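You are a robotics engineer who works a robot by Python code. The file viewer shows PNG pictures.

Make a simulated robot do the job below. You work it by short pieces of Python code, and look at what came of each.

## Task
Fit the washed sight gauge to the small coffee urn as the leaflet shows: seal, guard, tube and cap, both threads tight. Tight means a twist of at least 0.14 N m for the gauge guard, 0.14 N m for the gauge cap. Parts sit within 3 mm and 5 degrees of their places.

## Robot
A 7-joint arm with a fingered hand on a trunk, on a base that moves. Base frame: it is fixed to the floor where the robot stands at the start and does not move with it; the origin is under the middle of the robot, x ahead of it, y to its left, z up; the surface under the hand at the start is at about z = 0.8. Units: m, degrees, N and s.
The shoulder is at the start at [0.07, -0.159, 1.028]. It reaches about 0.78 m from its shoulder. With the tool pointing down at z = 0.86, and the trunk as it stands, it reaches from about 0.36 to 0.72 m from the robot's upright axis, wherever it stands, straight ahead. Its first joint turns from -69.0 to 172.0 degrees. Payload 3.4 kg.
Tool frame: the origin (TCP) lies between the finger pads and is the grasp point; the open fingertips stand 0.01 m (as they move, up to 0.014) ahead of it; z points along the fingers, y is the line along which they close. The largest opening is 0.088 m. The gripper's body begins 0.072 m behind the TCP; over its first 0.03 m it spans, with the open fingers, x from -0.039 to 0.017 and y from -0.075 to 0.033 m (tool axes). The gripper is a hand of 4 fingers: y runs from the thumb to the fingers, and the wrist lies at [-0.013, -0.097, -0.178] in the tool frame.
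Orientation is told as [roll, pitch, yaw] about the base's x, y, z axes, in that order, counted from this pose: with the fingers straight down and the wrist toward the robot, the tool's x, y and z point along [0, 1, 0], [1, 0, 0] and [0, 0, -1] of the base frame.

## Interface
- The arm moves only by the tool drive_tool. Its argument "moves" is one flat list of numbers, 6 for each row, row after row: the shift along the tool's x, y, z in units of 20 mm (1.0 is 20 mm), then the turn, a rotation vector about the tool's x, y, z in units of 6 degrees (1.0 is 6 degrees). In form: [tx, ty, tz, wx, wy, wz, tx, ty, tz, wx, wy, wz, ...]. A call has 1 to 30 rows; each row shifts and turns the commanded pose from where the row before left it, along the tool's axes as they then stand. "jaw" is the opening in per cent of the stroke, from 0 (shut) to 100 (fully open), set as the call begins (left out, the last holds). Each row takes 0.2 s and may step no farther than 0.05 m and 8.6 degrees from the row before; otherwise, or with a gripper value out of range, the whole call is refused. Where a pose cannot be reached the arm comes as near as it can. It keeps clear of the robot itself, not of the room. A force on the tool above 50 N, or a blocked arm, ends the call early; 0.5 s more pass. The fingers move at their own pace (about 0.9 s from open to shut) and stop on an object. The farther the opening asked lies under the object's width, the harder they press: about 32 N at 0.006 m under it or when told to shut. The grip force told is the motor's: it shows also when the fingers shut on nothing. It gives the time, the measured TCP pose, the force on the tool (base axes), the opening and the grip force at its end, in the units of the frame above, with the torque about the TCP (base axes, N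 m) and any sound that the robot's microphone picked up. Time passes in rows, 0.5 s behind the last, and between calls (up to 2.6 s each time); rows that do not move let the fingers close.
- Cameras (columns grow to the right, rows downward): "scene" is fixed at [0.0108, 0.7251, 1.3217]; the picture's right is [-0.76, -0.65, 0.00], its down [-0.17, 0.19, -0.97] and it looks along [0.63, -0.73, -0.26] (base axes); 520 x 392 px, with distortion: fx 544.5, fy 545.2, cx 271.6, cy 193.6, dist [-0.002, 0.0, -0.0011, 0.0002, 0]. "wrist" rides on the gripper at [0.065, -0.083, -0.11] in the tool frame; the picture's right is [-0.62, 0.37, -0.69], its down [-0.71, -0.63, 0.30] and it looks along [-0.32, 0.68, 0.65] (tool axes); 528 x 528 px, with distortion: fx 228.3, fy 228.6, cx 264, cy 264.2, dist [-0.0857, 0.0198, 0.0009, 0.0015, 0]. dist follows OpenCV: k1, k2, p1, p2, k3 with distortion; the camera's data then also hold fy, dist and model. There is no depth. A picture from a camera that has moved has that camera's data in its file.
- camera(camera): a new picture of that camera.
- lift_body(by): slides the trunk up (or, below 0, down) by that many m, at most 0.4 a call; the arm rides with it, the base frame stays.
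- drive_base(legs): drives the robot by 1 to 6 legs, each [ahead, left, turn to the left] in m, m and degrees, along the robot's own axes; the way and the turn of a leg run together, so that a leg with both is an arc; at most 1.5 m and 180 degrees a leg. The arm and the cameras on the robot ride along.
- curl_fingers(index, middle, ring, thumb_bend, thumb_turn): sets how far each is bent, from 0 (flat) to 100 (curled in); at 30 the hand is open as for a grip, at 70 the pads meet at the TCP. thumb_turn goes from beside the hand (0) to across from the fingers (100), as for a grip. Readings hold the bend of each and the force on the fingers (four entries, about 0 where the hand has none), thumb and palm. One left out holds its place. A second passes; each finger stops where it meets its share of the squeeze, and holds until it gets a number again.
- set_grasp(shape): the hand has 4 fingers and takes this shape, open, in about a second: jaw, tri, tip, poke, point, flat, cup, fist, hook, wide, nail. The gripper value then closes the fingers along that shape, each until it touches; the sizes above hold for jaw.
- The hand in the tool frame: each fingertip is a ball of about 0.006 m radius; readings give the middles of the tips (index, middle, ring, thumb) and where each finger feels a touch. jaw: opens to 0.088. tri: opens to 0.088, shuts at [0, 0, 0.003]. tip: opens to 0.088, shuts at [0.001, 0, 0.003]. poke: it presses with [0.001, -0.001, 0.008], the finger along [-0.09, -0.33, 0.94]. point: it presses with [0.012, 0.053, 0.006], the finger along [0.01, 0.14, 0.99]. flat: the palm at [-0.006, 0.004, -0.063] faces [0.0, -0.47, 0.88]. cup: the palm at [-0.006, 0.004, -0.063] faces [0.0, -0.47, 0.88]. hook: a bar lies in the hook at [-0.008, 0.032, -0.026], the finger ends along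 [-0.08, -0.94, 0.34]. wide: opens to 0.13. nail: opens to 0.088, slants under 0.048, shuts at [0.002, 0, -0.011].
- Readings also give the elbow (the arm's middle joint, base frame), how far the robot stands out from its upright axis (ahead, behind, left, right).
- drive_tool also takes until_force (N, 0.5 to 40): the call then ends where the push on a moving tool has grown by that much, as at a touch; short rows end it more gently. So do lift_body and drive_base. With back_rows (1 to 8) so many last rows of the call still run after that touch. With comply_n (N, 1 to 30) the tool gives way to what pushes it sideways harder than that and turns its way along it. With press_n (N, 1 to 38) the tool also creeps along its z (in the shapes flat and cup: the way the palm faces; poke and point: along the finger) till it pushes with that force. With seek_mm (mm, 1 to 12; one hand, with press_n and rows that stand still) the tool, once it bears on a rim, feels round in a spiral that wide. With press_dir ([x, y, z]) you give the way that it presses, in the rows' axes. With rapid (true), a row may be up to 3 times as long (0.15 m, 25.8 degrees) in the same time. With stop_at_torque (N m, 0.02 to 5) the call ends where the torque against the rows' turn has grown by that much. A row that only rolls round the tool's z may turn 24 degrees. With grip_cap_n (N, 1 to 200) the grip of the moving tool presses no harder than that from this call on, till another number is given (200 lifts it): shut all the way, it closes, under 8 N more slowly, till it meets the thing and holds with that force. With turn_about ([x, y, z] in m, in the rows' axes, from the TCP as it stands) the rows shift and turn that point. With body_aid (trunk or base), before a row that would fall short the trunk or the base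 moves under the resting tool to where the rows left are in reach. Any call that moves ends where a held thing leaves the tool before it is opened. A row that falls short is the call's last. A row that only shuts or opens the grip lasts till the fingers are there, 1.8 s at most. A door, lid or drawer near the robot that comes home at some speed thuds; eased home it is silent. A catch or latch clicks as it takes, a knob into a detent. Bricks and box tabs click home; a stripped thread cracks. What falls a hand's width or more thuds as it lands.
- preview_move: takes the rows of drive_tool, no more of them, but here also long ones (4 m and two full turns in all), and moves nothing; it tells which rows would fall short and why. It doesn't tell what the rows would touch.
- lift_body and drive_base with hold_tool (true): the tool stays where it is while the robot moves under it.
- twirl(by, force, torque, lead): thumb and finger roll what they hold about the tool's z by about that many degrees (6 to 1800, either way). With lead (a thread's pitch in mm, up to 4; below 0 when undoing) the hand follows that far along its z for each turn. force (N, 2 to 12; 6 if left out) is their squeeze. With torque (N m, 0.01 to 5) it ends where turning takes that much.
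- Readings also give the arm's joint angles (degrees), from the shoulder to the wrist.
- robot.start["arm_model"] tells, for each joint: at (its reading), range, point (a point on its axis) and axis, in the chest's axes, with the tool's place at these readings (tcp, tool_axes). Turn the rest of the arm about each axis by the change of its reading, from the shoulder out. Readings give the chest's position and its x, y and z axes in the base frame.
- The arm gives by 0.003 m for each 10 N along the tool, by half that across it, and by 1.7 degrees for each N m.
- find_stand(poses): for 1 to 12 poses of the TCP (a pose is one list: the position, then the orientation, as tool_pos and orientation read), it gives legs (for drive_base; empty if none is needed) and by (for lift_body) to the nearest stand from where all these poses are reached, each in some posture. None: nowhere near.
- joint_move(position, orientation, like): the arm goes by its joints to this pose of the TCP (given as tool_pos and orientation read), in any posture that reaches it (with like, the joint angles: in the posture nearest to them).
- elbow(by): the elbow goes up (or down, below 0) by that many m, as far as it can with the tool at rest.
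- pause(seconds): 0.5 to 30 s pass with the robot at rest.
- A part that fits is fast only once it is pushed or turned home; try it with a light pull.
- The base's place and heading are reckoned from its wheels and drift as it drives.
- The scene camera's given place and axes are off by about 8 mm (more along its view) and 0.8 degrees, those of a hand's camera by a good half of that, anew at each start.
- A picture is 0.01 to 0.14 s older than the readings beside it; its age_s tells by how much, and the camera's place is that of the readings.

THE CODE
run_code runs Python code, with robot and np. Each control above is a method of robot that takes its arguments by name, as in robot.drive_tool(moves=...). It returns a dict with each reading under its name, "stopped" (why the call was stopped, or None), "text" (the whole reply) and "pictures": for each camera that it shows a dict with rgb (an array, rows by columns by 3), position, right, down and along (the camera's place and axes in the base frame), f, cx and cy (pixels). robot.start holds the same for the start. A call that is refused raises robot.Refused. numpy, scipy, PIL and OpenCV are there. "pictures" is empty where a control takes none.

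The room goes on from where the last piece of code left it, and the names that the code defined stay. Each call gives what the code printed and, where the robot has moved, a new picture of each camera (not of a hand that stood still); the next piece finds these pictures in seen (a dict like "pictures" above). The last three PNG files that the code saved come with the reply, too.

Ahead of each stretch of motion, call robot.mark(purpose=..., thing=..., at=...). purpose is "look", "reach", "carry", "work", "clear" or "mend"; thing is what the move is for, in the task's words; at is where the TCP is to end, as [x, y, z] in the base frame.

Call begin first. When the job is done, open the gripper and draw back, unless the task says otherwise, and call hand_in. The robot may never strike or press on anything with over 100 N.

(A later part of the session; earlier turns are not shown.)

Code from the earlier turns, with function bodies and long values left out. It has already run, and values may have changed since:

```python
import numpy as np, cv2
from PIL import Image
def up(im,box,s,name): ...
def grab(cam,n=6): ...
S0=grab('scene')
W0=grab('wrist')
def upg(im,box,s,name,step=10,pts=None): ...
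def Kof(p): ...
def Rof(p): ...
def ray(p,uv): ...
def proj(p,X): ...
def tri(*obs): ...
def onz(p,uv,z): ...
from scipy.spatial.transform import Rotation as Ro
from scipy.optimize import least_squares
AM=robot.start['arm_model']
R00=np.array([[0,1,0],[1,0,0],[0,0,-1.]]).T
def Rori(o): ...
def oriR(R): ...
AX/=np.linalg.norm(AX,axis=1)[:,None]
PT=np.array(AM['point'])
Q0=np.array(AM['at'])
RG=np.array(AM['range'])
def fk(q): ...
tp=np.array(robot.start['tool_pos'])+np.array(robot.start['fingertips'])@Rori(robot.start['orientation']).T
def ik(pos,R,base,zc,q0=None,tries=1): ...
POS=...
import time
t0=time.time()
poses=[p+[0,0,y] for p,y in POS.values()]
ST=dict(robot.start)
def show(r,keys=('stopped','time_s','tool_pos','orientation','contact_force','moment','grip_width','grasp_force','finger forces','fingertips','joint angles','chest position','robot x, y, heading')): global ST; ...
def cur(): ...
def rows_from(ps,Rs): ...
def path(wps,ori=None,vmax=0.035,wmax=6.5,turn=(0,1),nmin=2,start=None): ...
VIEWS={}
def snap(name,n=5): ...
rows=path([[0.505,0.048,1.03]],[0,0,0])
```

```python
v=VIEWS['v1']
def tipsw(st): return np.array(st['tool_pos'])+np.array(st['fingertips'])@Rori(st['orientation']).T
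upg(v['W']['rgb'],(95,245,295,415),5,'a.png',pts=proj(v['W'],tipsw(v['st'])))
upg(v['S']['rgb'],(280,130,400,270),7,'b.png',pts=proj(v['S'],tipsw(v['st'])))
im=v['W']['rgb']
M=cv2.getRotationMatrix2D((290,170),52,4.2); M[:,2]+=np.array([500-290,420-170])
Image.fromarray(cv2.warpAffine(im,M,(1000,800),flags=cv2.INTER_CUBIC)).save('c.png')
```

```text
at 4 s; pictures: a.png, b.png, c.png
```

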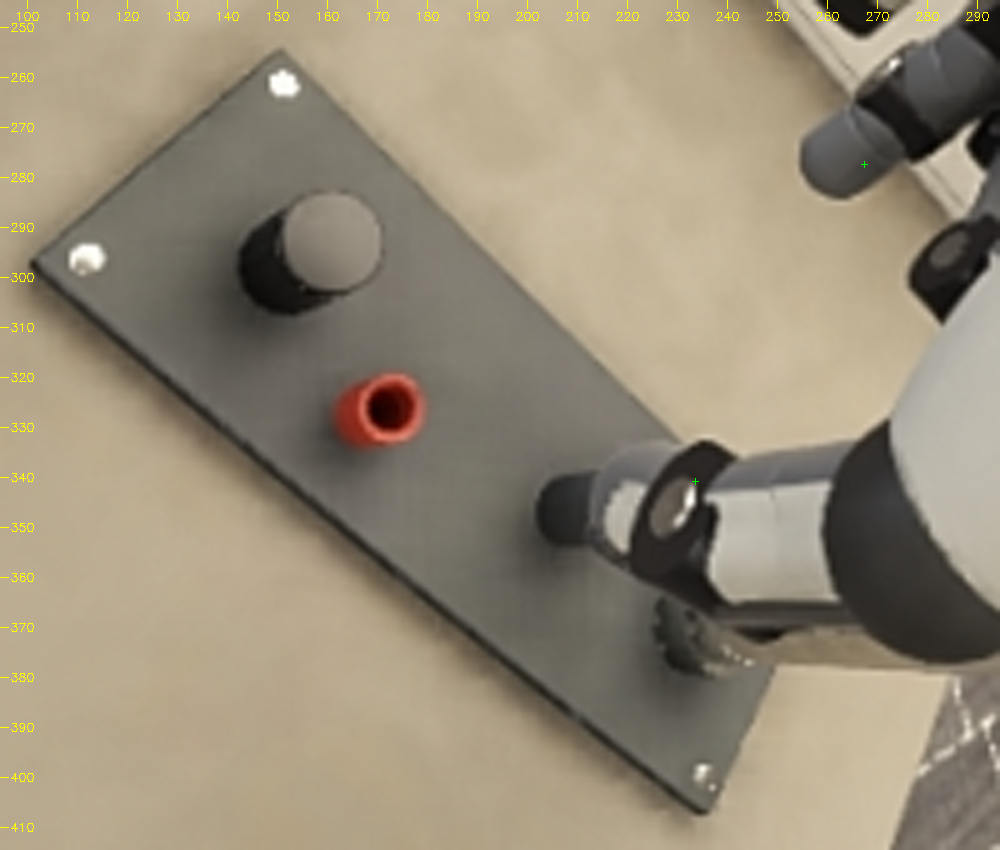

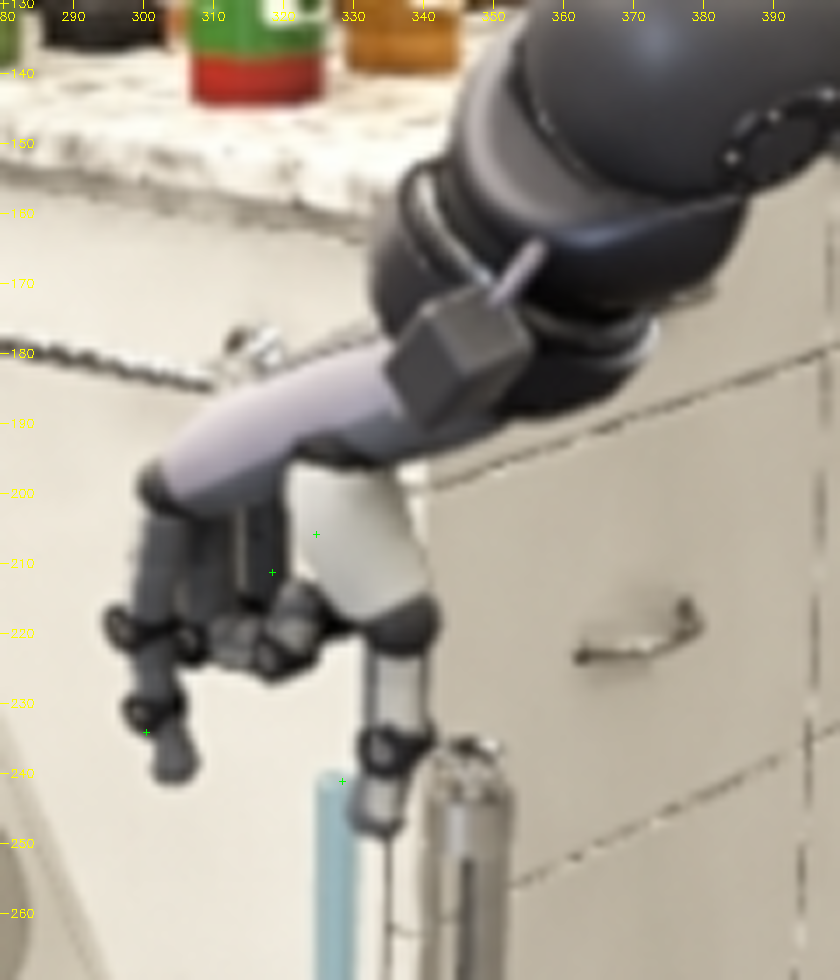

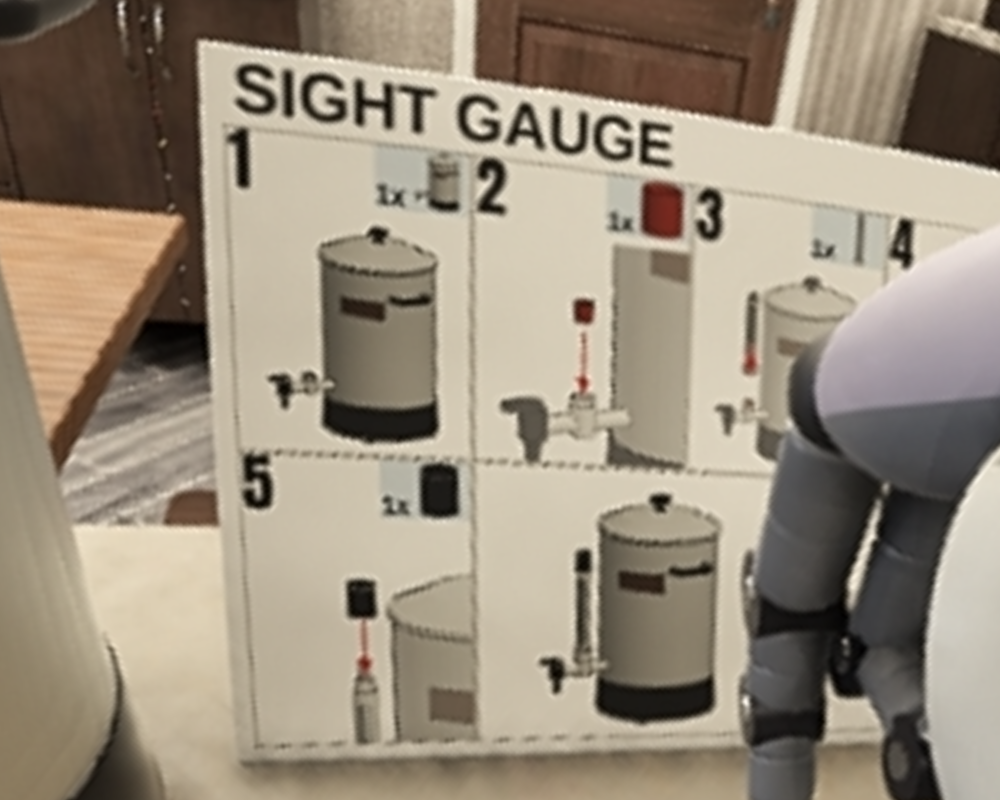

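```python
OBS=[] # (view,cam,name,uv,sigma)
def add(view,cam,d,s=0.4):
    for k,uv in d.items(): OBS.append((view,cam,k,np.array(uv,float),s))
add('v0','S',dict(screwA=(257.8,357.5),screwB=(289,373),screwC=(369.2,321),captop=(288.3,340),sealtop=(311.3,341.4),tubetop=(327.7,241),socket=(157,353.3),dot=(270.2,257),cA=(251,359.6),cB=(289.5,379),cC=(374.6,322)))
add('v0','W',dict(screwA=(153,294.8),screwB=(131.8,316.9),captop=(159.3,315),sealtop=(166,333.7),tubetop=(230,340.8),socket=(75,205),dot=(268,301.7),cA=(152.2,290.2),cB=(125.3,317.6)))
add('v1','W',dict(screwA=(151.4,261.1),screwB=(111.8,296.2),screwC=(235.3,399.5),captop=(161.2,293),sealtop=(172.7,326.3),cA=(150.4,254),cB=(100.8,296.5),cC=(236.3,406.3)))
add('v0','S',dict(knob=(77.5,141.3)),0.8); add('v0','W',dict(knob=(207,66.3)),0.8)
add('v0','S',{'#0':(297,91),'#3':(359.5,93.7)},0.8); add('v1','S',{'#0':(304.4,238),'#3':(333.3,245)},0.5)
add('v0','W',{'#0':(269.2,252.4)},0.8); add('v1','W',{'#0':(262.2,276.5)},0.6)
add('v0','W',{'#3':(203.5,381)},2.5); add('v1','W',{'#3':(224,344.5)},1.5)
# automatic matches between wrist views
def automatch(va,vb,tag,maxn=40):
    A,B=VIEWS[va]['W'],VIEWS[vb]['W']
    sift=cv2.SIFT_create(contrastThreshold=0.02)
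    g=lambda p:cv2.resize(cv2.cvtColor(p['rgb'],cv2.COLOR_RGB2GRAY),None,fx=2,fy=2,interpolation=cv2.INTER_CUBIC)
    ka,da=sift.detectAndCompute(g(A),None);kb,db=sift.detectAndCompute(g(B),None)
    ms=[m for m,n in cv2.BFMatcher().knnMatch(da,db,k=2) if m.distance<0.65*n.distance]
    out=[];seen_=set()
    for m in sorted(ms,key=lambda m:m.distance):
        a=(np.array(ka[m.queryIdx].pt)-0.25-0.5)/2+0.0;b=(np.array(kb[m.trainIdx].pt)-0.25-0.5)/2
        a+=0.125;b+=0.125
        if np.linalg.norm(a-b)<3 or tuple(a.round()) in seen_: continue
        seen_.add(tuple(a.round()))
        X,e=tri((A,a),(B,b)); dist=np.linalg.norm(X-A['position'])
        if (X-A['position'])@A['along']>0.1 and (X-B['position'])@B['along']>0.1 and max(e)/1000/dist<0.006 and dist<5: out.append((a,b,X))
    out=out[:maxn]
    for i,(a,b,X) in enumerate(out):
        add(va,'W',{f'{tag}{i}':a},0.5);add(vb,'W',{f'{tag}{i}':b},0.5)
    return out
o=automatch('v0','v1','_a');print(len(o))
def corr(p,x):
    R=Rof(p);q=dict(p);R2=Ro.from_rotvec(x[3:6]).as_matrix()@R
    q['position']=np.array(p['position'])+R.T@x[:3];q['right'],q['down'],q['along']=R2;return q
def fproj(p,R,pos,X):
    Xc=(X-pos)@R.T;x=Xc[:,0]/Xc[:,2];y=Xc[:,1]/Xc[:,2];k1,k2,p1,p2,k3=p['dist'];r2=x*x+y*y;d=1+k1*r2+k2*r2*r2
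    return np.c_[p['f']*(x*d+2*p1*x*y+p2*(r2+2*x*x))+p['cx'],p['fy']*(y*d+p1*(r2+2*y*y)+2*p2*x*y)+p['cy']]
STAND={} # view -> stand index (0 default)
CAL={}
def BA(verbose=True,tipsig=0.0015):
    names=sorted({o[2] for o in OBS if o[2][0]!='#'})
    names=[n for n in names if len({(o[0] if o[1]=='W' else '',o[1]) for o in OBS if o[2]==n})>=2]
    idx={n:i for i,n in enumerate(names)}
    X0=np.array([tri(*[(VIEWS[o[0]][o[1]],o[3]) for o in OBS if o[2]==n])[0] for n in names])
    vs=sorted({o[0] for o in OBS}); ns=max([STAND.get(v,0) for v in vs])
    groups={}
    for o in OBS:
        if o[2][0]=='#' or o[2] in idx: groups.setdefault((o[0],o[1]),[]).append(o)
    pre={k:(Rof(VIEWS[k[0]][k[1]]),np.array(VIEWS[k[0]][k[1]]['position'])) for k in groups}
    tw={v:(tipsw(VIEWS[v]['st']),Rori(VIEWS[v]['st']['orientation'])) for v in vs}
    n0=18+6*len(vs)+6*ns
    def f(x,det=False):
        X=x[n0:].reshape(-1,3);res=[];lab=[]
        for (v,c),os_ in groups.items():
            R,pos=pre[(v,c)];xc=x[:6] if c=='W' else x[6:12]
            pos=pos+R.T@xc[:3];R=Ro.from_rotvec(xc[3:]).as_matrix()@R
            xv=x[18+6*vs.index(v):24+6*vs.index(v)];Rv=Ro.from_rotvec(xv[3:]).as_matrix();c0=np.array(VIEWS[v]['st']['tool_pos'])
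            s=STAND.get(v,0)
            if s: xs=x[18+6*len(vs)+6*(s-1):][:6];Rs=Ro.from_rotvec(xs[3:]).as_matrix()
            else: xs=np.zeros(6);Rs=np.eye(3)
            C0=np.array([0.55,0.2,0.9])
            T=lambda P:Rs@(Rv@(P-c0)+c0+xv[:3]-C0)+C0+xs[:3]
            if c=='W': pos=T(pos);R=R@(Rs@Rv).T
            Ps=np.array([T(tw[v][0][int(o[2][1])]+tw[v][1]@(x[12:15] if o[2][1]=='0' else x[15:18])) if o[2][0]=='#' else X[idx[o[2]]] for o in os_])
            e=fproj(VIEWS[v][c],R,pos,Ps)-np.array([o[3] for o in os_])
            res.append((e/np.array([o[4] for o in os_])[:,None]).ravel())
            if det: lab+=[(v,c,o[2],ee.round(1)) for o,ee in zip(os_,e)]
        if det: return lab
        sig=np.r_[[.003]*3,[.005]*3,.005,.005,.008,[.009]*3,[tipsig]*6,([.0003]*3+[.001]*3)*len(vs),[.01,.01,.001,.002,.002,.02]*ns]
        return np.r_[np.concatenate(res),x[:n0]/sig]
    s=least_squares(f,np.r_[np.zeros(n0),X0.ravel()],loss='soft_l1',f_scale=1.5,x_scale=0.003,max_nfev=30)
    x=s.x;cov=np.linalg.pinv(s.jac.T@s.jac);sd=np.sqrt(np.diag(cov))
    CAL.update(W=x[:6],S=x[6:12],tip=x[12:18],X={n:x[n0+3*i:n0+3*i+3] for n,i in idx.items()},view={v:x[18+6*i:24+6*i] for i,v in enumerate(vs)},stand=x[18+6*len(vs):n0].reshape(-1,6))
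    if verbose:
        print('W',x[:3]*1e3,np.degrees(x[3:6]),'sd',sd[:3]*1e3,np.degrees(sd[3:6]));print('S',x[6:9]*1e3,np.degrees(x[9:12]));print('tip',x[12:18]*1e3,'cost',s.cost,'stand',CAL['stand'])
        for n,i in idx.items():
            if n[0]!='_': print(n,CAL['X'][n],(sd[n0+3*i:n0+3*i+3]*1e3).round(1))
        print([l for l in f(x,True) if np.abs(l[3]).max()>0.8 or l[2][0]=='#'])
BA()
```

```text
40
W [ 3.7971 -0.3496  5.601 ] [ 0.448  -0.0794  0.1343] sd [1.1953 1.1728 2.057 ] [0.1746 0.1565 0.2277]
S [ 0.4113 -2.0301 -2.8819] [-0.3237  0.407  -0.6854]
tip [ 0.5571 -0.1355 -0.4098  0.1248 -0.7873  0.5828] cost 15.792187087033389 stand []
cA [0.5986 0.1159 0.8064] [1.9 1.7 2.2]
cB [0.5096 0.1178 0.8062] [1.7 1.6 2.1]
cC [ 0.5059 -0.1448  0.8037] [2.  2.8 3. ]
captop [0.5514 0.0695 0.841 ] [1.7 1.6 2.1]
dot [ 0.8036 -0.1716  0.8605] [4.1 4.1 4. ]
knob [0.7273 0.3277 1.2058] [2.9 2.3 1.9]
screwA [0.5899 0.1074 0.8098] [1.9 1.7 2.2]
screwB [0.5177 0.109  0.8096] [1.7 1.6 2.1]
screwC [ 0.5122 -0.1343  0.808 ] [2.  2.7 3. ]
sealtop [0.5337 0.0257 0.8255] [1.7 1.7 2.2]
socket [0.5673 0.3317 0.9294] [2.1 1.9 2. ]
tubetop [ 0.5505 -0.0433  0.9919] [1.8 2.  2. ]
[('v0', 'S', '#0', array([-0. ,  0.3])), ('v0', 'S', '#3', array([ 0.5, -0.2])), ('v0', 'W', '#0', array([0.7, 2.5])), ('v0', 'W', '#3', array([2.6, 2.6])), ('v1', 'W', '#0', array([-0.3, -0.6])), ('v1', 'W', '#3', array([-0.3, -0.6])), ('v1', 'S', '#0', array([-0. , -0.2])), ('v1', 'S', '#3', array([-0.5,  0.1]))]
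at 4 s; pictures: none, as the robot has not moved
```

```python
rows=path([[0.5337,0.0257,0.95],[0.5337,0.0257,0.858]],[0,0,0],vmax=0.03)
show(robot.drive_tool(moves=rows,jaw=42))
v=snap('v2')
def cw(v): 
    return corr(v['W'],CAL['W'])
def cs(v): return corr(v['S'],CAL['S'])
pts=np.r_[tipsw(v['st'])[[0,3]],[CAL['X'][k] for k in ['sealtop','captop','screwA','screwB','screwC','cA','cB','cC']]]
upg(v['W']['rgb'],(150,240,290,380),7,'a.png',pts=proj(cw(v),pts))
upg(v['S']['rgb'],(265,270,365,370),9,'b.png',pts=proj(cs(v),pts))
upg(v['W']['rgb'],(40,140,220,320),5,'c.png',pts=proj(cw(v),pts))
print(proj(cw(v),pts))
```

```text
stopped None
time_s 6.4
tool_pos [0.534, 0.0264, 0.8598]
orientation [0.1, 0.1, 0.0]
contact_force [-0.3, -0.4, 0.8]
moment [-0.03, -0.03, 0.04]
grip_width 0.0361
grasp_force 0.1
finger forces [0.0, 0.1, 0.0, 0.0, 0.0, 0.0]
fingertips [[-0.0003, 0.0246, 0.0034], [-0.0069, -0.004, -0.0386], [-0.0208, -0.0049, -0.0465], [0.0008, -0.0248, 0.0032]]
joint angles [116.6, 21.1, 61.1, 101.7, 71.9, 60.8, -92.1]
chest position [0.0004, -0.0005, 1.0273]
robot x, y, heading [0.0012, 0.0003, -0.0]
[[259.9546 279.353 ]
 [225.8897 336.6501]
 [218.6904 313.3563]
 [200.6241 247.8616]
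 [176.3951 200.8369]
 [103.9301 250.7822]
 [310.1797 435.2122]
 [174.0316 190.5761]
 [ 80.8748 250.1344]
 [310.7209 445.5262]]
at 6 s; pictures: scene, wrist, a.png, b.png, c.png
```

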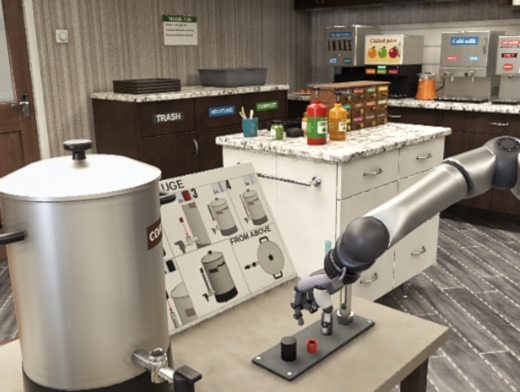

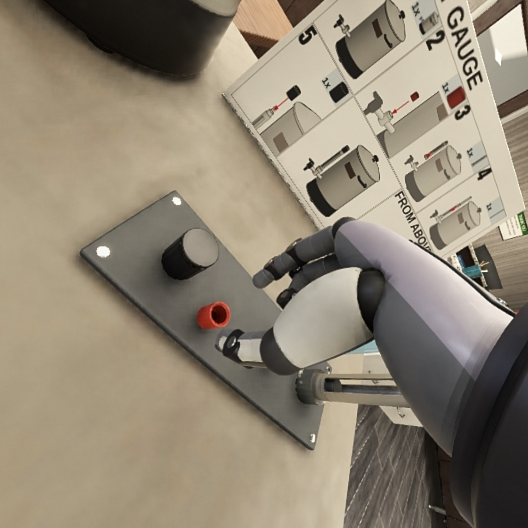

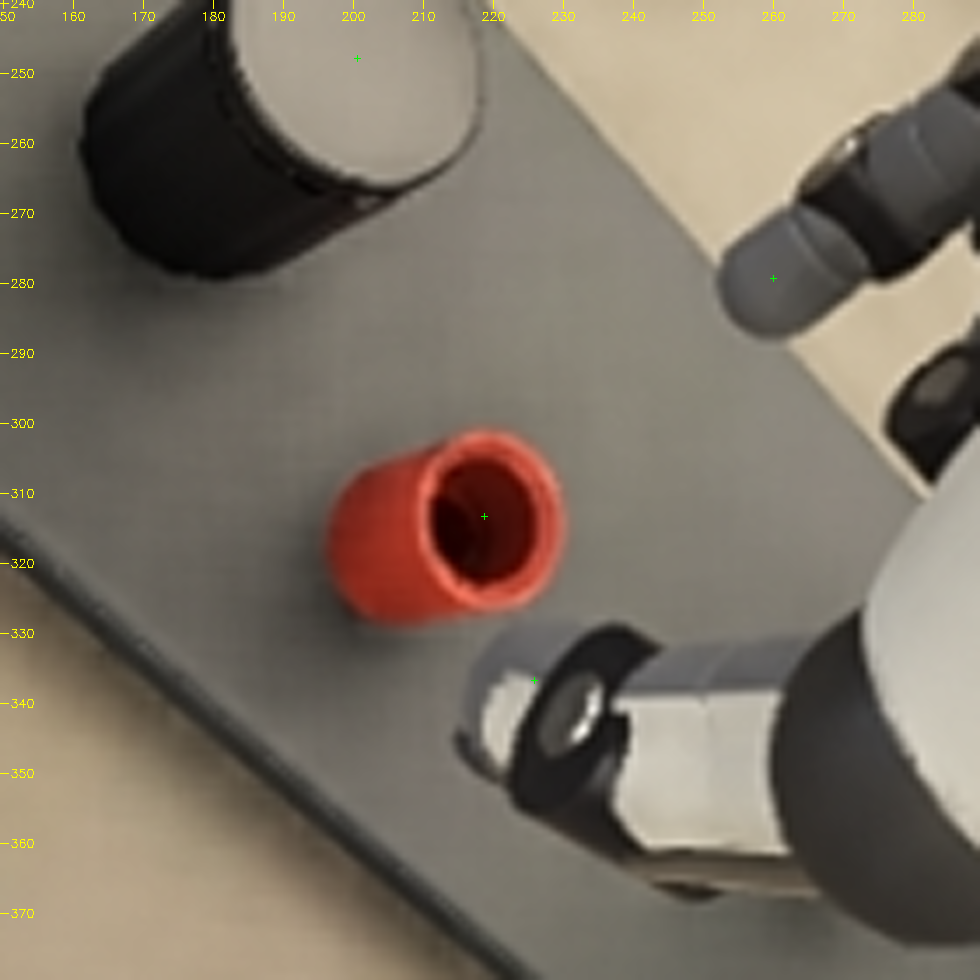

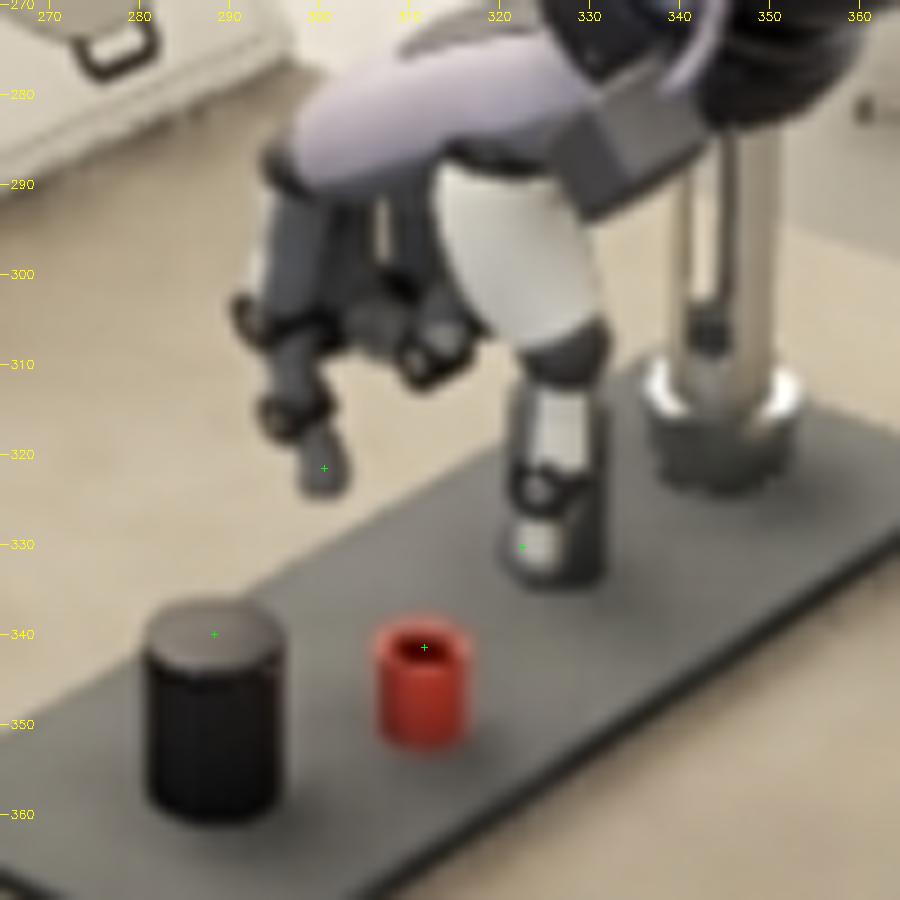

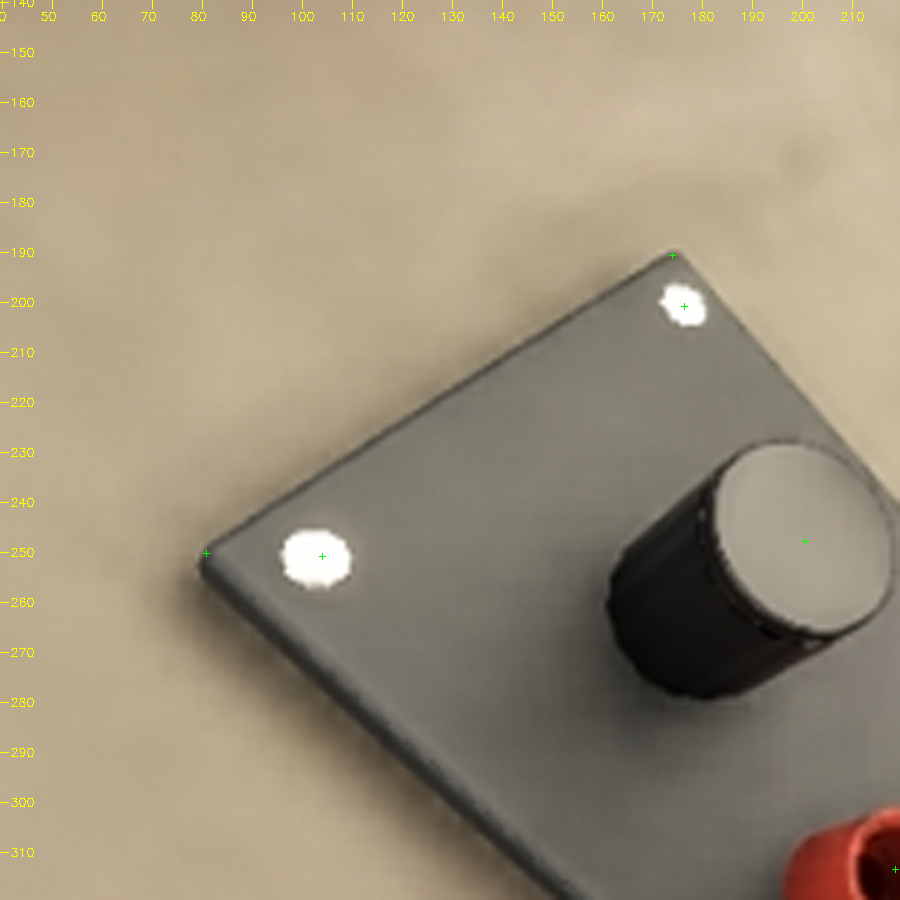

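```python
add('v2','W',dict(sealtop=(219.2,313.9),captop=(200.5,246.7),screwA=(176.2,200.4),screwB=(102.8,251.1),cA=(174.2,189.3),cB=(79.8,250.2)))
add('v2','W',{'#0':(260,280)},0.6);add('v2','W',{'#3':(226.8,338.7)},1.5);add('v2','S',{'#0':(300.4,321.6)},0.5)
o=automatch('v1','v2','_b',25);print(len(o))
BA()
def circ(c,r,n=60): a=np.linspace(0,2*np.pi,n);return np.array(c)+r*np.c_[np.cos(a),np.sin(a),0*a]
def ov(p,box,s,name,curves=(),pts=None,step=10):
    upg(p['rgb'],box,s,name,step,None if pts is None else proj(p,pts));c=np.array(Image.open(name))
    for cu in curves:
        uv=(proj(p,cu)-np.array(box[:2])+0.5)*s-0.5
        for q in uv: cv2.circle(c,(int(round(q[0])),int(round(q[1]))),1,(0,255,0),-1)
    Image.fromarray(c).save(name)
X=CAL['X'];s=X['sealtop'];c=X['captop']
ov(cw(v),(150,220,250,340),8,'a.png',[circ(s,.009),circ(s,.006),circ(s-[0,0,.02],.009),circ(c,.013),circ(c-[0,0,.035],.0135)])
upg(v['W']['rgb'],(280,350,420,460),7,'b.png')
M=cv2.getRotationMatrix2D((380,130),58,3.6); M[:,2]+=np.array([500-380,450-130])
Image.fromarray(cv2.warpAffine(v['W']['rgb'],M,(1000,900),flags=cv2.INTER_CUBIC)).save('c.png')
```

```text
25
W [ 3.5208 -0.7522  6.2754] [ 0.5174 -0.0448  0.1151] sd [1.1343 1.1093 1.854 ] [0.1472 0.113  0.2129]
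S [ 0.7727 -2.5172 -0.7829] [-0.2969  0.4161 -0.6961]
tip [ 0.731  -0.5082 -0.4248 -0.033  -0.4869  0.5959] cost 21.111673678288632 stand []
cA [0.5979 0.1162 0.8081] [1.6 1.4 1.8]
cB [0.5092 0.118  0.8072] [1.4 1.3 1.6]
cC [ 0.5055 -0.1433  0.8049] [1.8 2.4 2.6]
captop [0.5507 0.0704 0.8426] [1.5 1.3 1.7]
dot [ 0.8021 -0.1702  0.8614] [3.7 3.8 3.8]
knob [0.7262 0.3271 1.2057] [2.8 2.1 1.8]
screwA [0.5892 0.1076 0.8108] [1.5 1.4 1.7]
screwB [0.5171 0.1092 0.8105] [1.4 1.3 1.7]
screwC [ 0.5117 -0.1328  0.8092] [1.8 2.3 2.6]
sealtop [0.5332 0.0262 0.8266] [1.5 1.4 1.9]
socket [0.5668 0.3313 0.9302] [1.9 1.6 1.8]
tubetop [ 0.55   -0.0424  0.9924] [1.7 1.8 1.8]
[('v0', 'S', '#0', array([-0. ,  0.2])), ('v0', 'S', '#3', array([ 0.4, -0.4])), ('v0', 'W', '#0', array([0.9, 2.8])), ('v0', 'W', '#3', array([3.6, 3.4])), ('v1', 'W', '#0', array([-0.1, -0.1])), ('v1', 'W', '#3', array([ 0.6, -0.1])), ('v1', 'S', '#0', array([0.1, 0. ])), ('v1', 'S', '#3', array([-0.6,  0.2])), ('v2', 'W', '#0', array([-0. , -0.7])), ('v2', 'W', '#3', array([-1.4, -0.4])), ('v2', 'S', '#0', array([0.1, 0.2]))]
at 6 s; pictures: a.png, b.png, c.png
```

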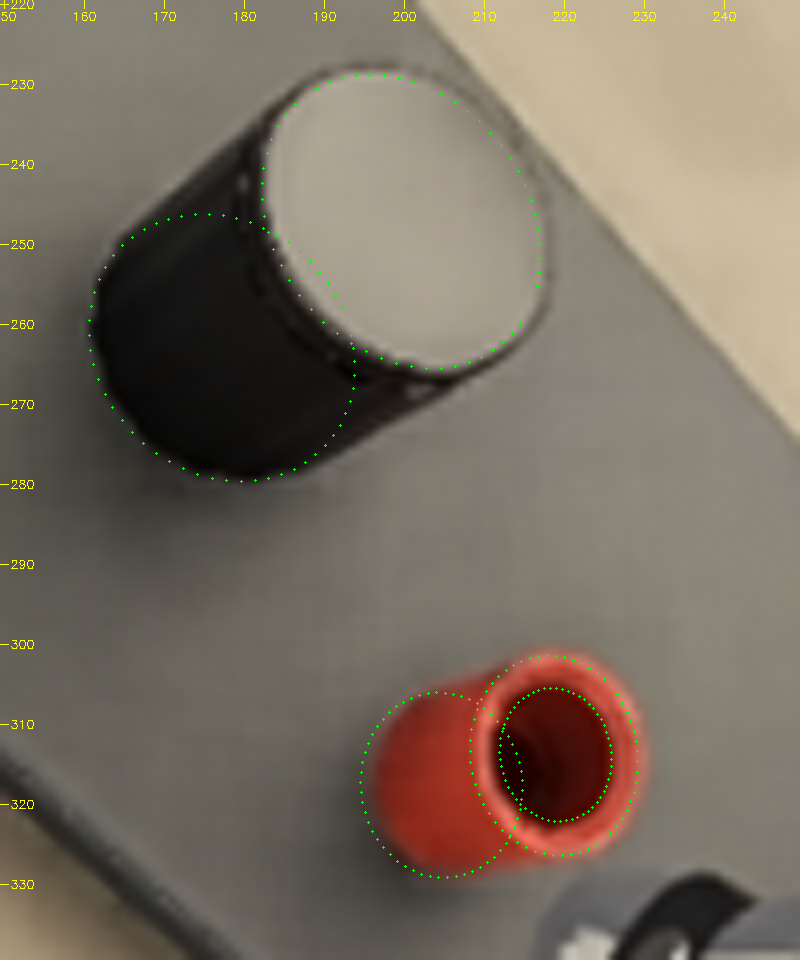

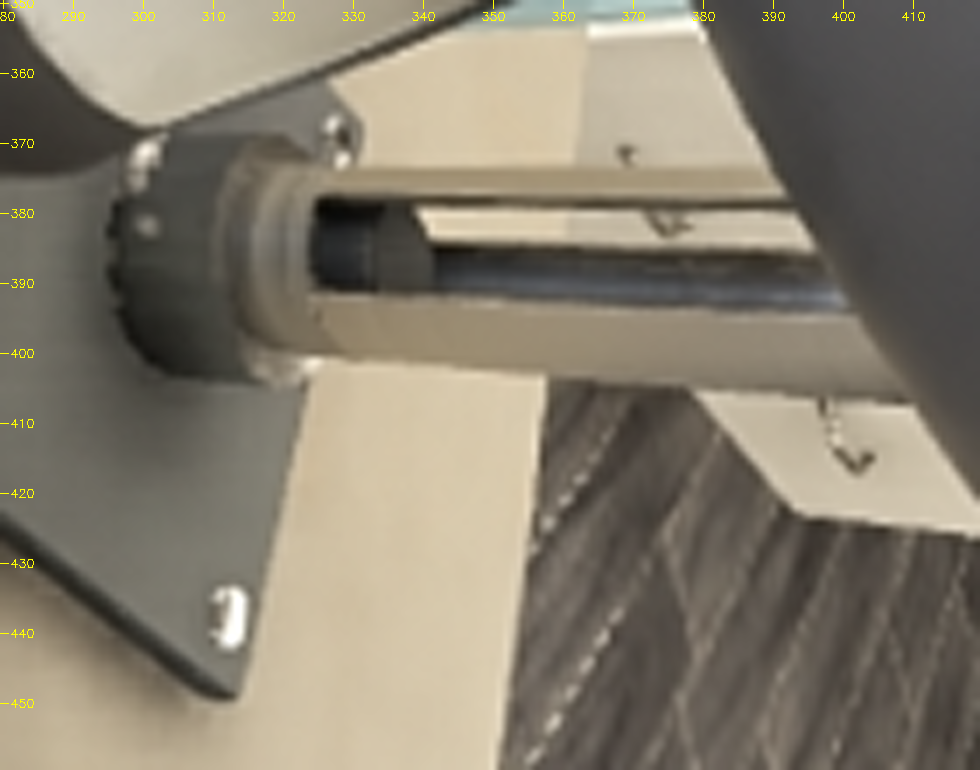

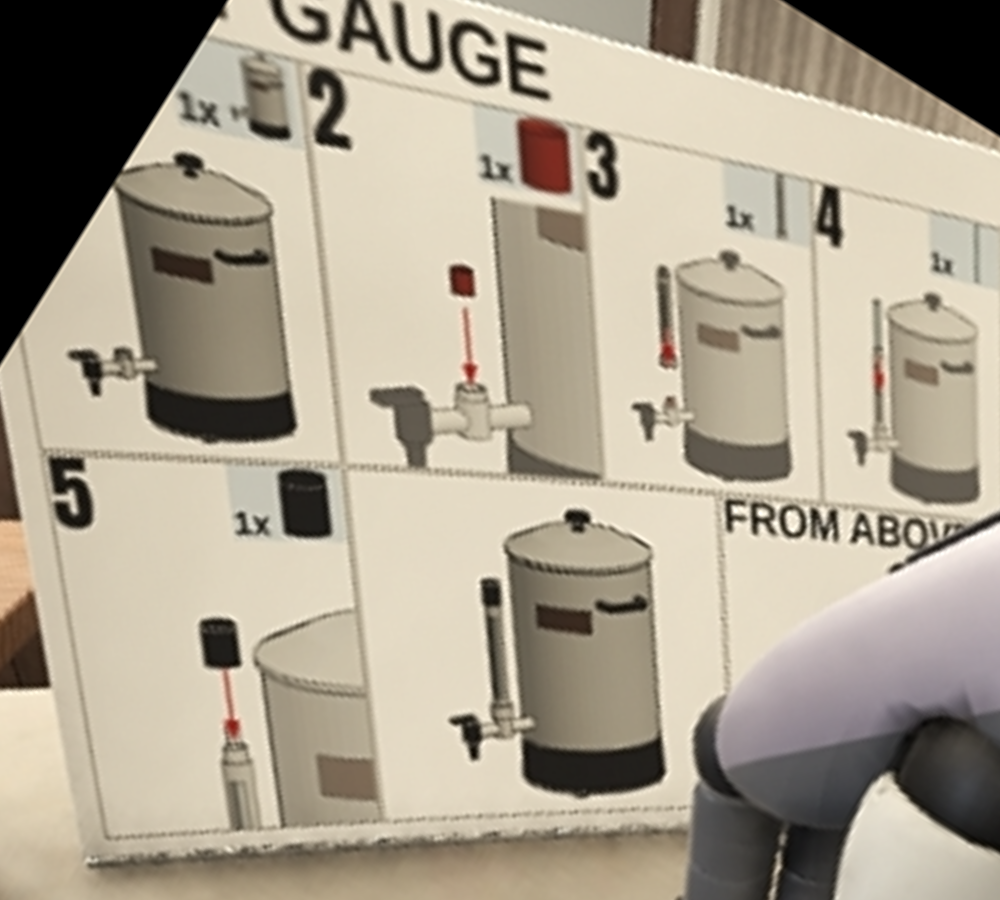

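```python
Z=[0.]*6
show(robot.drive_tool(moves=path([[0.5336,0.0258,0.8250]],None,vmax=0.012)))
show(robot.drive_tool(moves=Z,jaw=0,grip_cap_n=10))
v=snap('v3')
pts=tipsw(v['st'])[[0,3]]
ov(cw(v),(190,260,300,360),9,'a.png',[circ(s,.0092),circ(s-[0,0,.019],.009)],pts)
ov(cs(v),(275,295,345,365),12,'b.png',[],pts)
```

```text
stopped None
time_s 7.7
tool_pos [0.5326, 0.0252, 0.8226]
orientation [0.1, 0.1, -0.1]
contact_force [0.0, -0.1, 0.0]
moment [0.0, -0.04, 0.0]
grip_width 0.0361
grasp_force 0.0
finger forces [0.1, 0.0, 0.0, 0.0, 0.0, 0.0]
fingertips [[-0.0003, 0.0246, 0.0034], [-0.0069, -0.004, -0.0386], [-0.0208, -0.0049, -0.0465], [0.0008, -0.0248, 0.0032]]
joint angles [113.3, 20.0, 58.5, 101.9, 66.9, 58.7, -88.0]
chest position [0.0013, -0.0015, 1.0274]
robot x, y, heading [0.0012, 0.0003, -0.0]
stopped None
time_s 9.6
tool_pos [0.5325, 0.0253, 0.8226]
orientation [0.1, 0.1, -0.1]
contact_force [0.0, 0.2, 0.2]
moment [0.0, -0.02, -0.01]
grip_width 0.0132
grasp_force 9.9
finger forces [9.8, 0.0, 0.0, 0.1, 9.7, 0.0]
fingertips [[0.0, 0.0106, 0.0028], [-0.0074, -0.0033, -0.044], [-0.0208, -0.0056, -0.0503], [-0.0008, -0.0143, 0.0023]]
joint angles [113.3, 20.0, 58.5, 101.9, 66.9, 58.7, -88.0]
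chest position [0.0013, -0.0014, 1.0274]
robot x, y, heading [0.0012, 0.0003, -0.0]
at 10 s; pictures: scene, wrist, a.png, b.png
```

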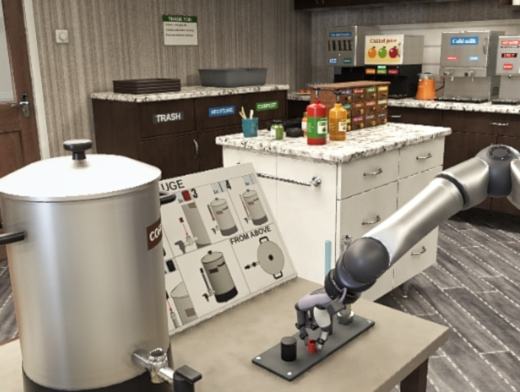

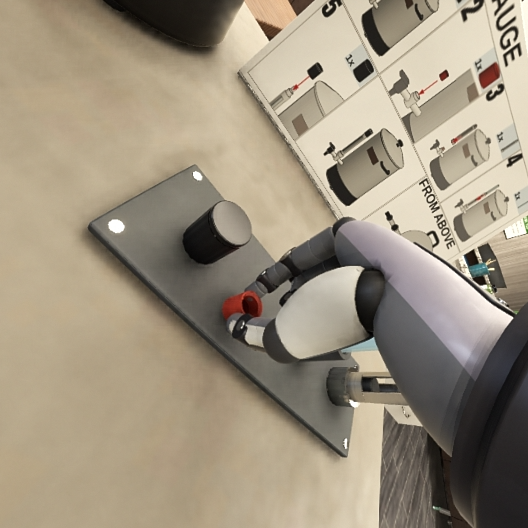

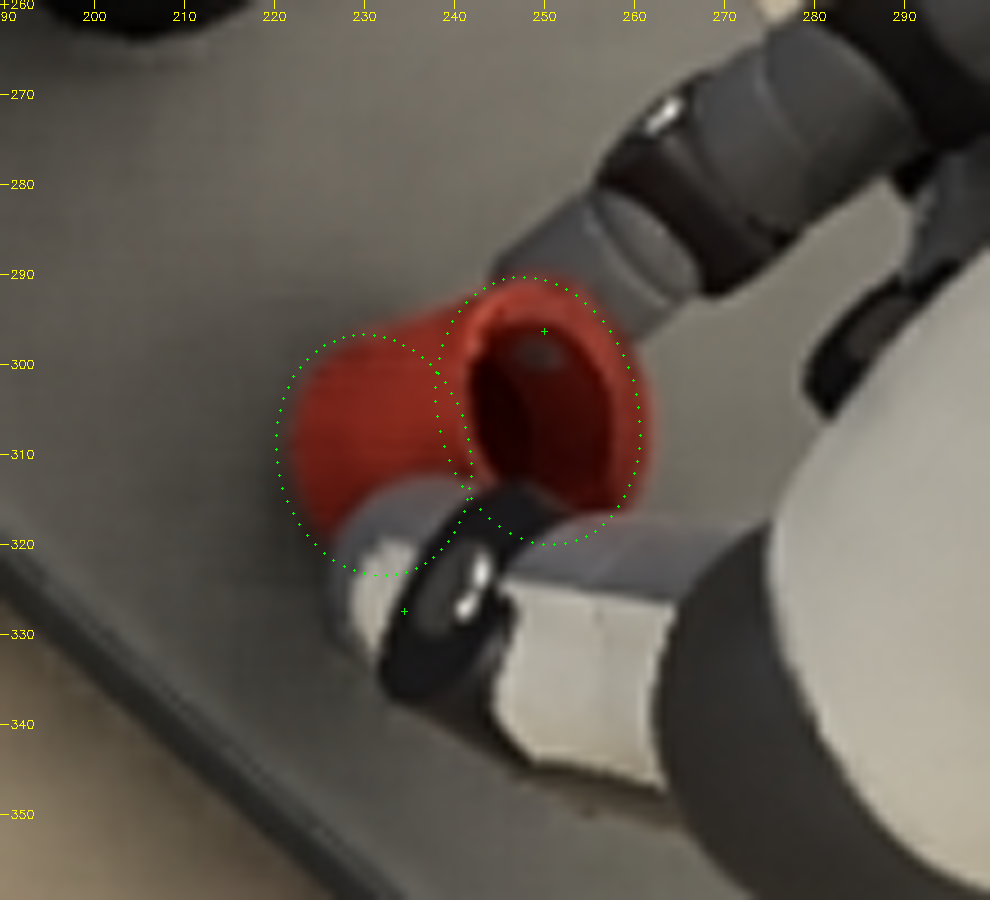

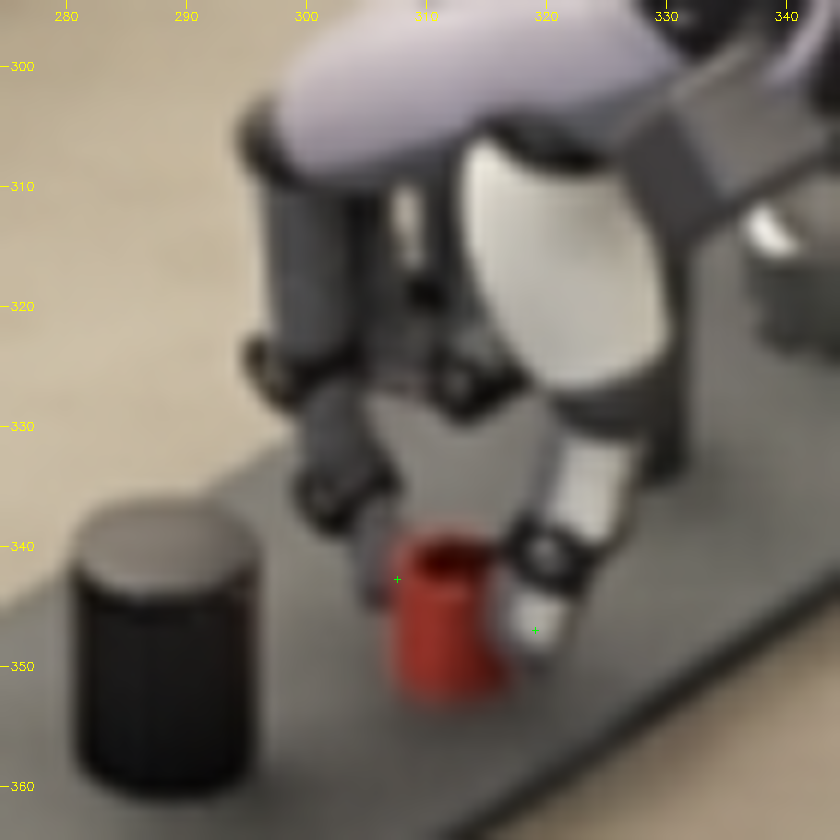

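```python
add('v3','W',dict(screwA=(197.4,175.6),screwB=(116.4,226.2)),0.7)
POS={'now':([.533,.025,1.0],0),'sockup':([.567,.331,.99],-55),'sock':([.567,.331,.945],-55),'gpick':([.55,-.10,.975],-30),'gup':([.55,-.10,1.06],-30),'gset':([.567,.331,1.09],-55),'gset100':([.567,.331,1.09],-100),'tpick':([.55,-.042,.985],-30),'tubehi':([.567,.331,1.29],-55),'cap':([.55,.07,.835],-30)}
for base,zc in [((0.08,0.32,0),1.207),((0.11,0.33,0),1.207)]:
    print(base,zc); q=np.array(ST['joint angles'])
    for k,(p,yaw) in POS.items():
        q,e,m=ik(p,Rori([0,0,yaw]),base,zc,q)
        print('  ',k,q.round(0),round(e,2),round(m))
```

```text
(0.08, 0.32, 0) 1.207
   now [ 104.   91.   70.  123.   64.   55. -140.] 0.0 21
   sockup [109.   8.  62.  95.  82.  91. -41.] 0.0 24
   sock [109.   3.  52.  93.  85.  82. -38.] 0.0 26
   gpick [ 103.   90.   67.  107.   56.   58. -121.] 0.0 37
   gup [ 109.   91.   76.  108.   64.   71. -130.] 0.0 36
   gset [125.   8.  62.  94.  96.  93. -49.] 0.0 22
   gset100 [123.  -5.  53.  69. 122. 105. -25.] 0.0 10
   tpick [ 111.   87.   60.  115.   53.   64. -111.] 0.0 29
   tubehi [146.   2.  61.  71. 114. 103. -76.] 0.0 12
   cap [106.  49.  28. 111.  32.  53. -55.] 0.0 33
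(0.11, 0.33, 0) 1.207
   now [ 123.  100.   53.  128.   63.   59. -144.] 0.0 16
   sockup [119.   5.  53. 104.  91.  82. -35.] 0.0 28
   sock [112.   4.  51. 102.  85.  81. -32.] 0.0 27
   gpick [ 103.   97.   68.  112.   55.   58. -124.] 0.0 32
   gup [ 105.   98.   82.  112.   64.   71. -132.] 0.0 32
   gset [125.  12.  65. 103.  95.  96. -44.] 0.0 19
   gset100 [127.  -1.  53.  81. 124. 102. -19.] 0.0 13
   tpick [ 105.   94.   67.  120.   51.   65. -114.] 0.0 24
   tubehi [149.   7.  63.  80. 115. 104. -71.] 0.0 11
   cap [107.  56.  27. 117.  27.  56. -55.] 0.0 27
at 10 s; pictures: none, as the robot has not moved
```

```python
robot.mark(purpose='carry',thing='seal',at=[0.567,0.331,0.943])
show(robot.lift_body(by=0.18))
v=snap('v4')
if ST['stopped'] is None and ST['grasp_force']>5:
    show(robot.drive_base(legs=[[0.09,0.31,0]],hold_tool=True))
    v=snap('v5');STAND['v5']=1
```

```text
stopped the held thing left the tool; the commanded pose is now the measured one
time_s 12.0
tool_pos [0.5337, 0.025, 0.955]
orientation [0.1, 0.2, -0.1]
contact_force [0.0, -0.8, -0.8]
moment [0.02, 0.01, 0.01]
grip_width 0.0074
grasp_force 10.0
finger forces [0.1, 0.0, 0.1, 0.1, 0.0, 0.0]
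fingertips [[0.0018, 0.0034, 0.0001], [-0.0069, -0.0018, -0.0495], [-0.021, -0.0043, -0.0552], [0.0004, -0.0053, 0.0009]]
joint angles [113.5, 20.5, 59.5, 101.8, 67.6, 59.5, -89.0]
chest position [0.0023, -0.0019, 1.1507]
robot x, y, heading [0.0012, 0.0003, -0.0]
at 12 s; pictures: scene, wrist
```

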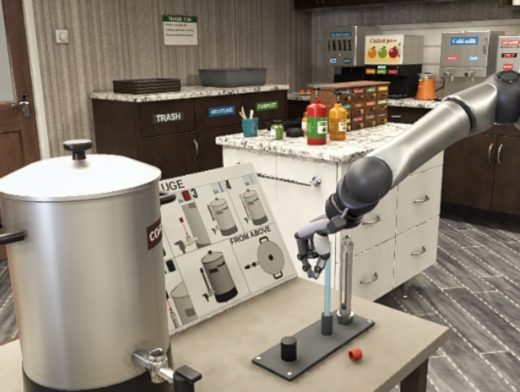

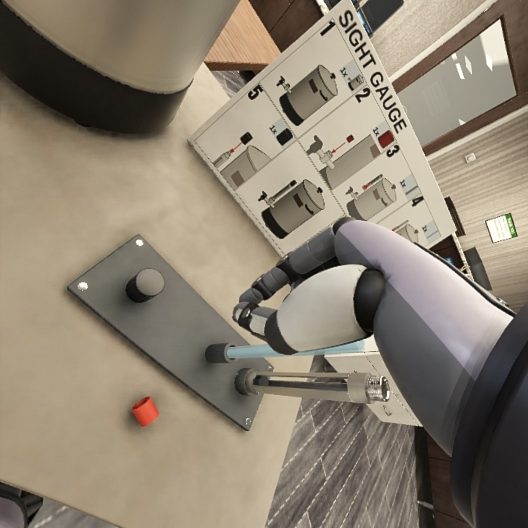

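```python
def redmask(im):
    im=im.astype(int);return (im[...,0]>1.7*im[...,1])&(im[...,0]>1.7*im[...,2])&(im[...,0]>50)
v4=VIEWS['v4'];v=snap('v4b')
for vv in (v4,v):
    m=redmask(vv['W']['rgb']);m[:330]=0;m[:,300:]=0;print(np.argwhere(m).mean(0)[::-1],m.sum())
    m=redmask(vv['S']['rgb']);m[:330]=0;print(np.argwhere(m).mean(0)[::-1],m.sum())
print(robot.camera(camera='scene')['text'])
upg(v['W']['rgb'],(115,380,175,440),14,'a.png',5)
upg(v['S']['rgb'],(335,335,375,375),20,'b.png',5)
upg(v['W']['rgb'],(190,290,410,440),5,'c.png')
```

```text
[144.7159 411.4112] 535
[355.0583 354.25  ] 120
[144.8588 411.2561] 531
[355.0583 354.25  ] 120
taken
at 12 s; pictures: a.png, b.png, c.png
```

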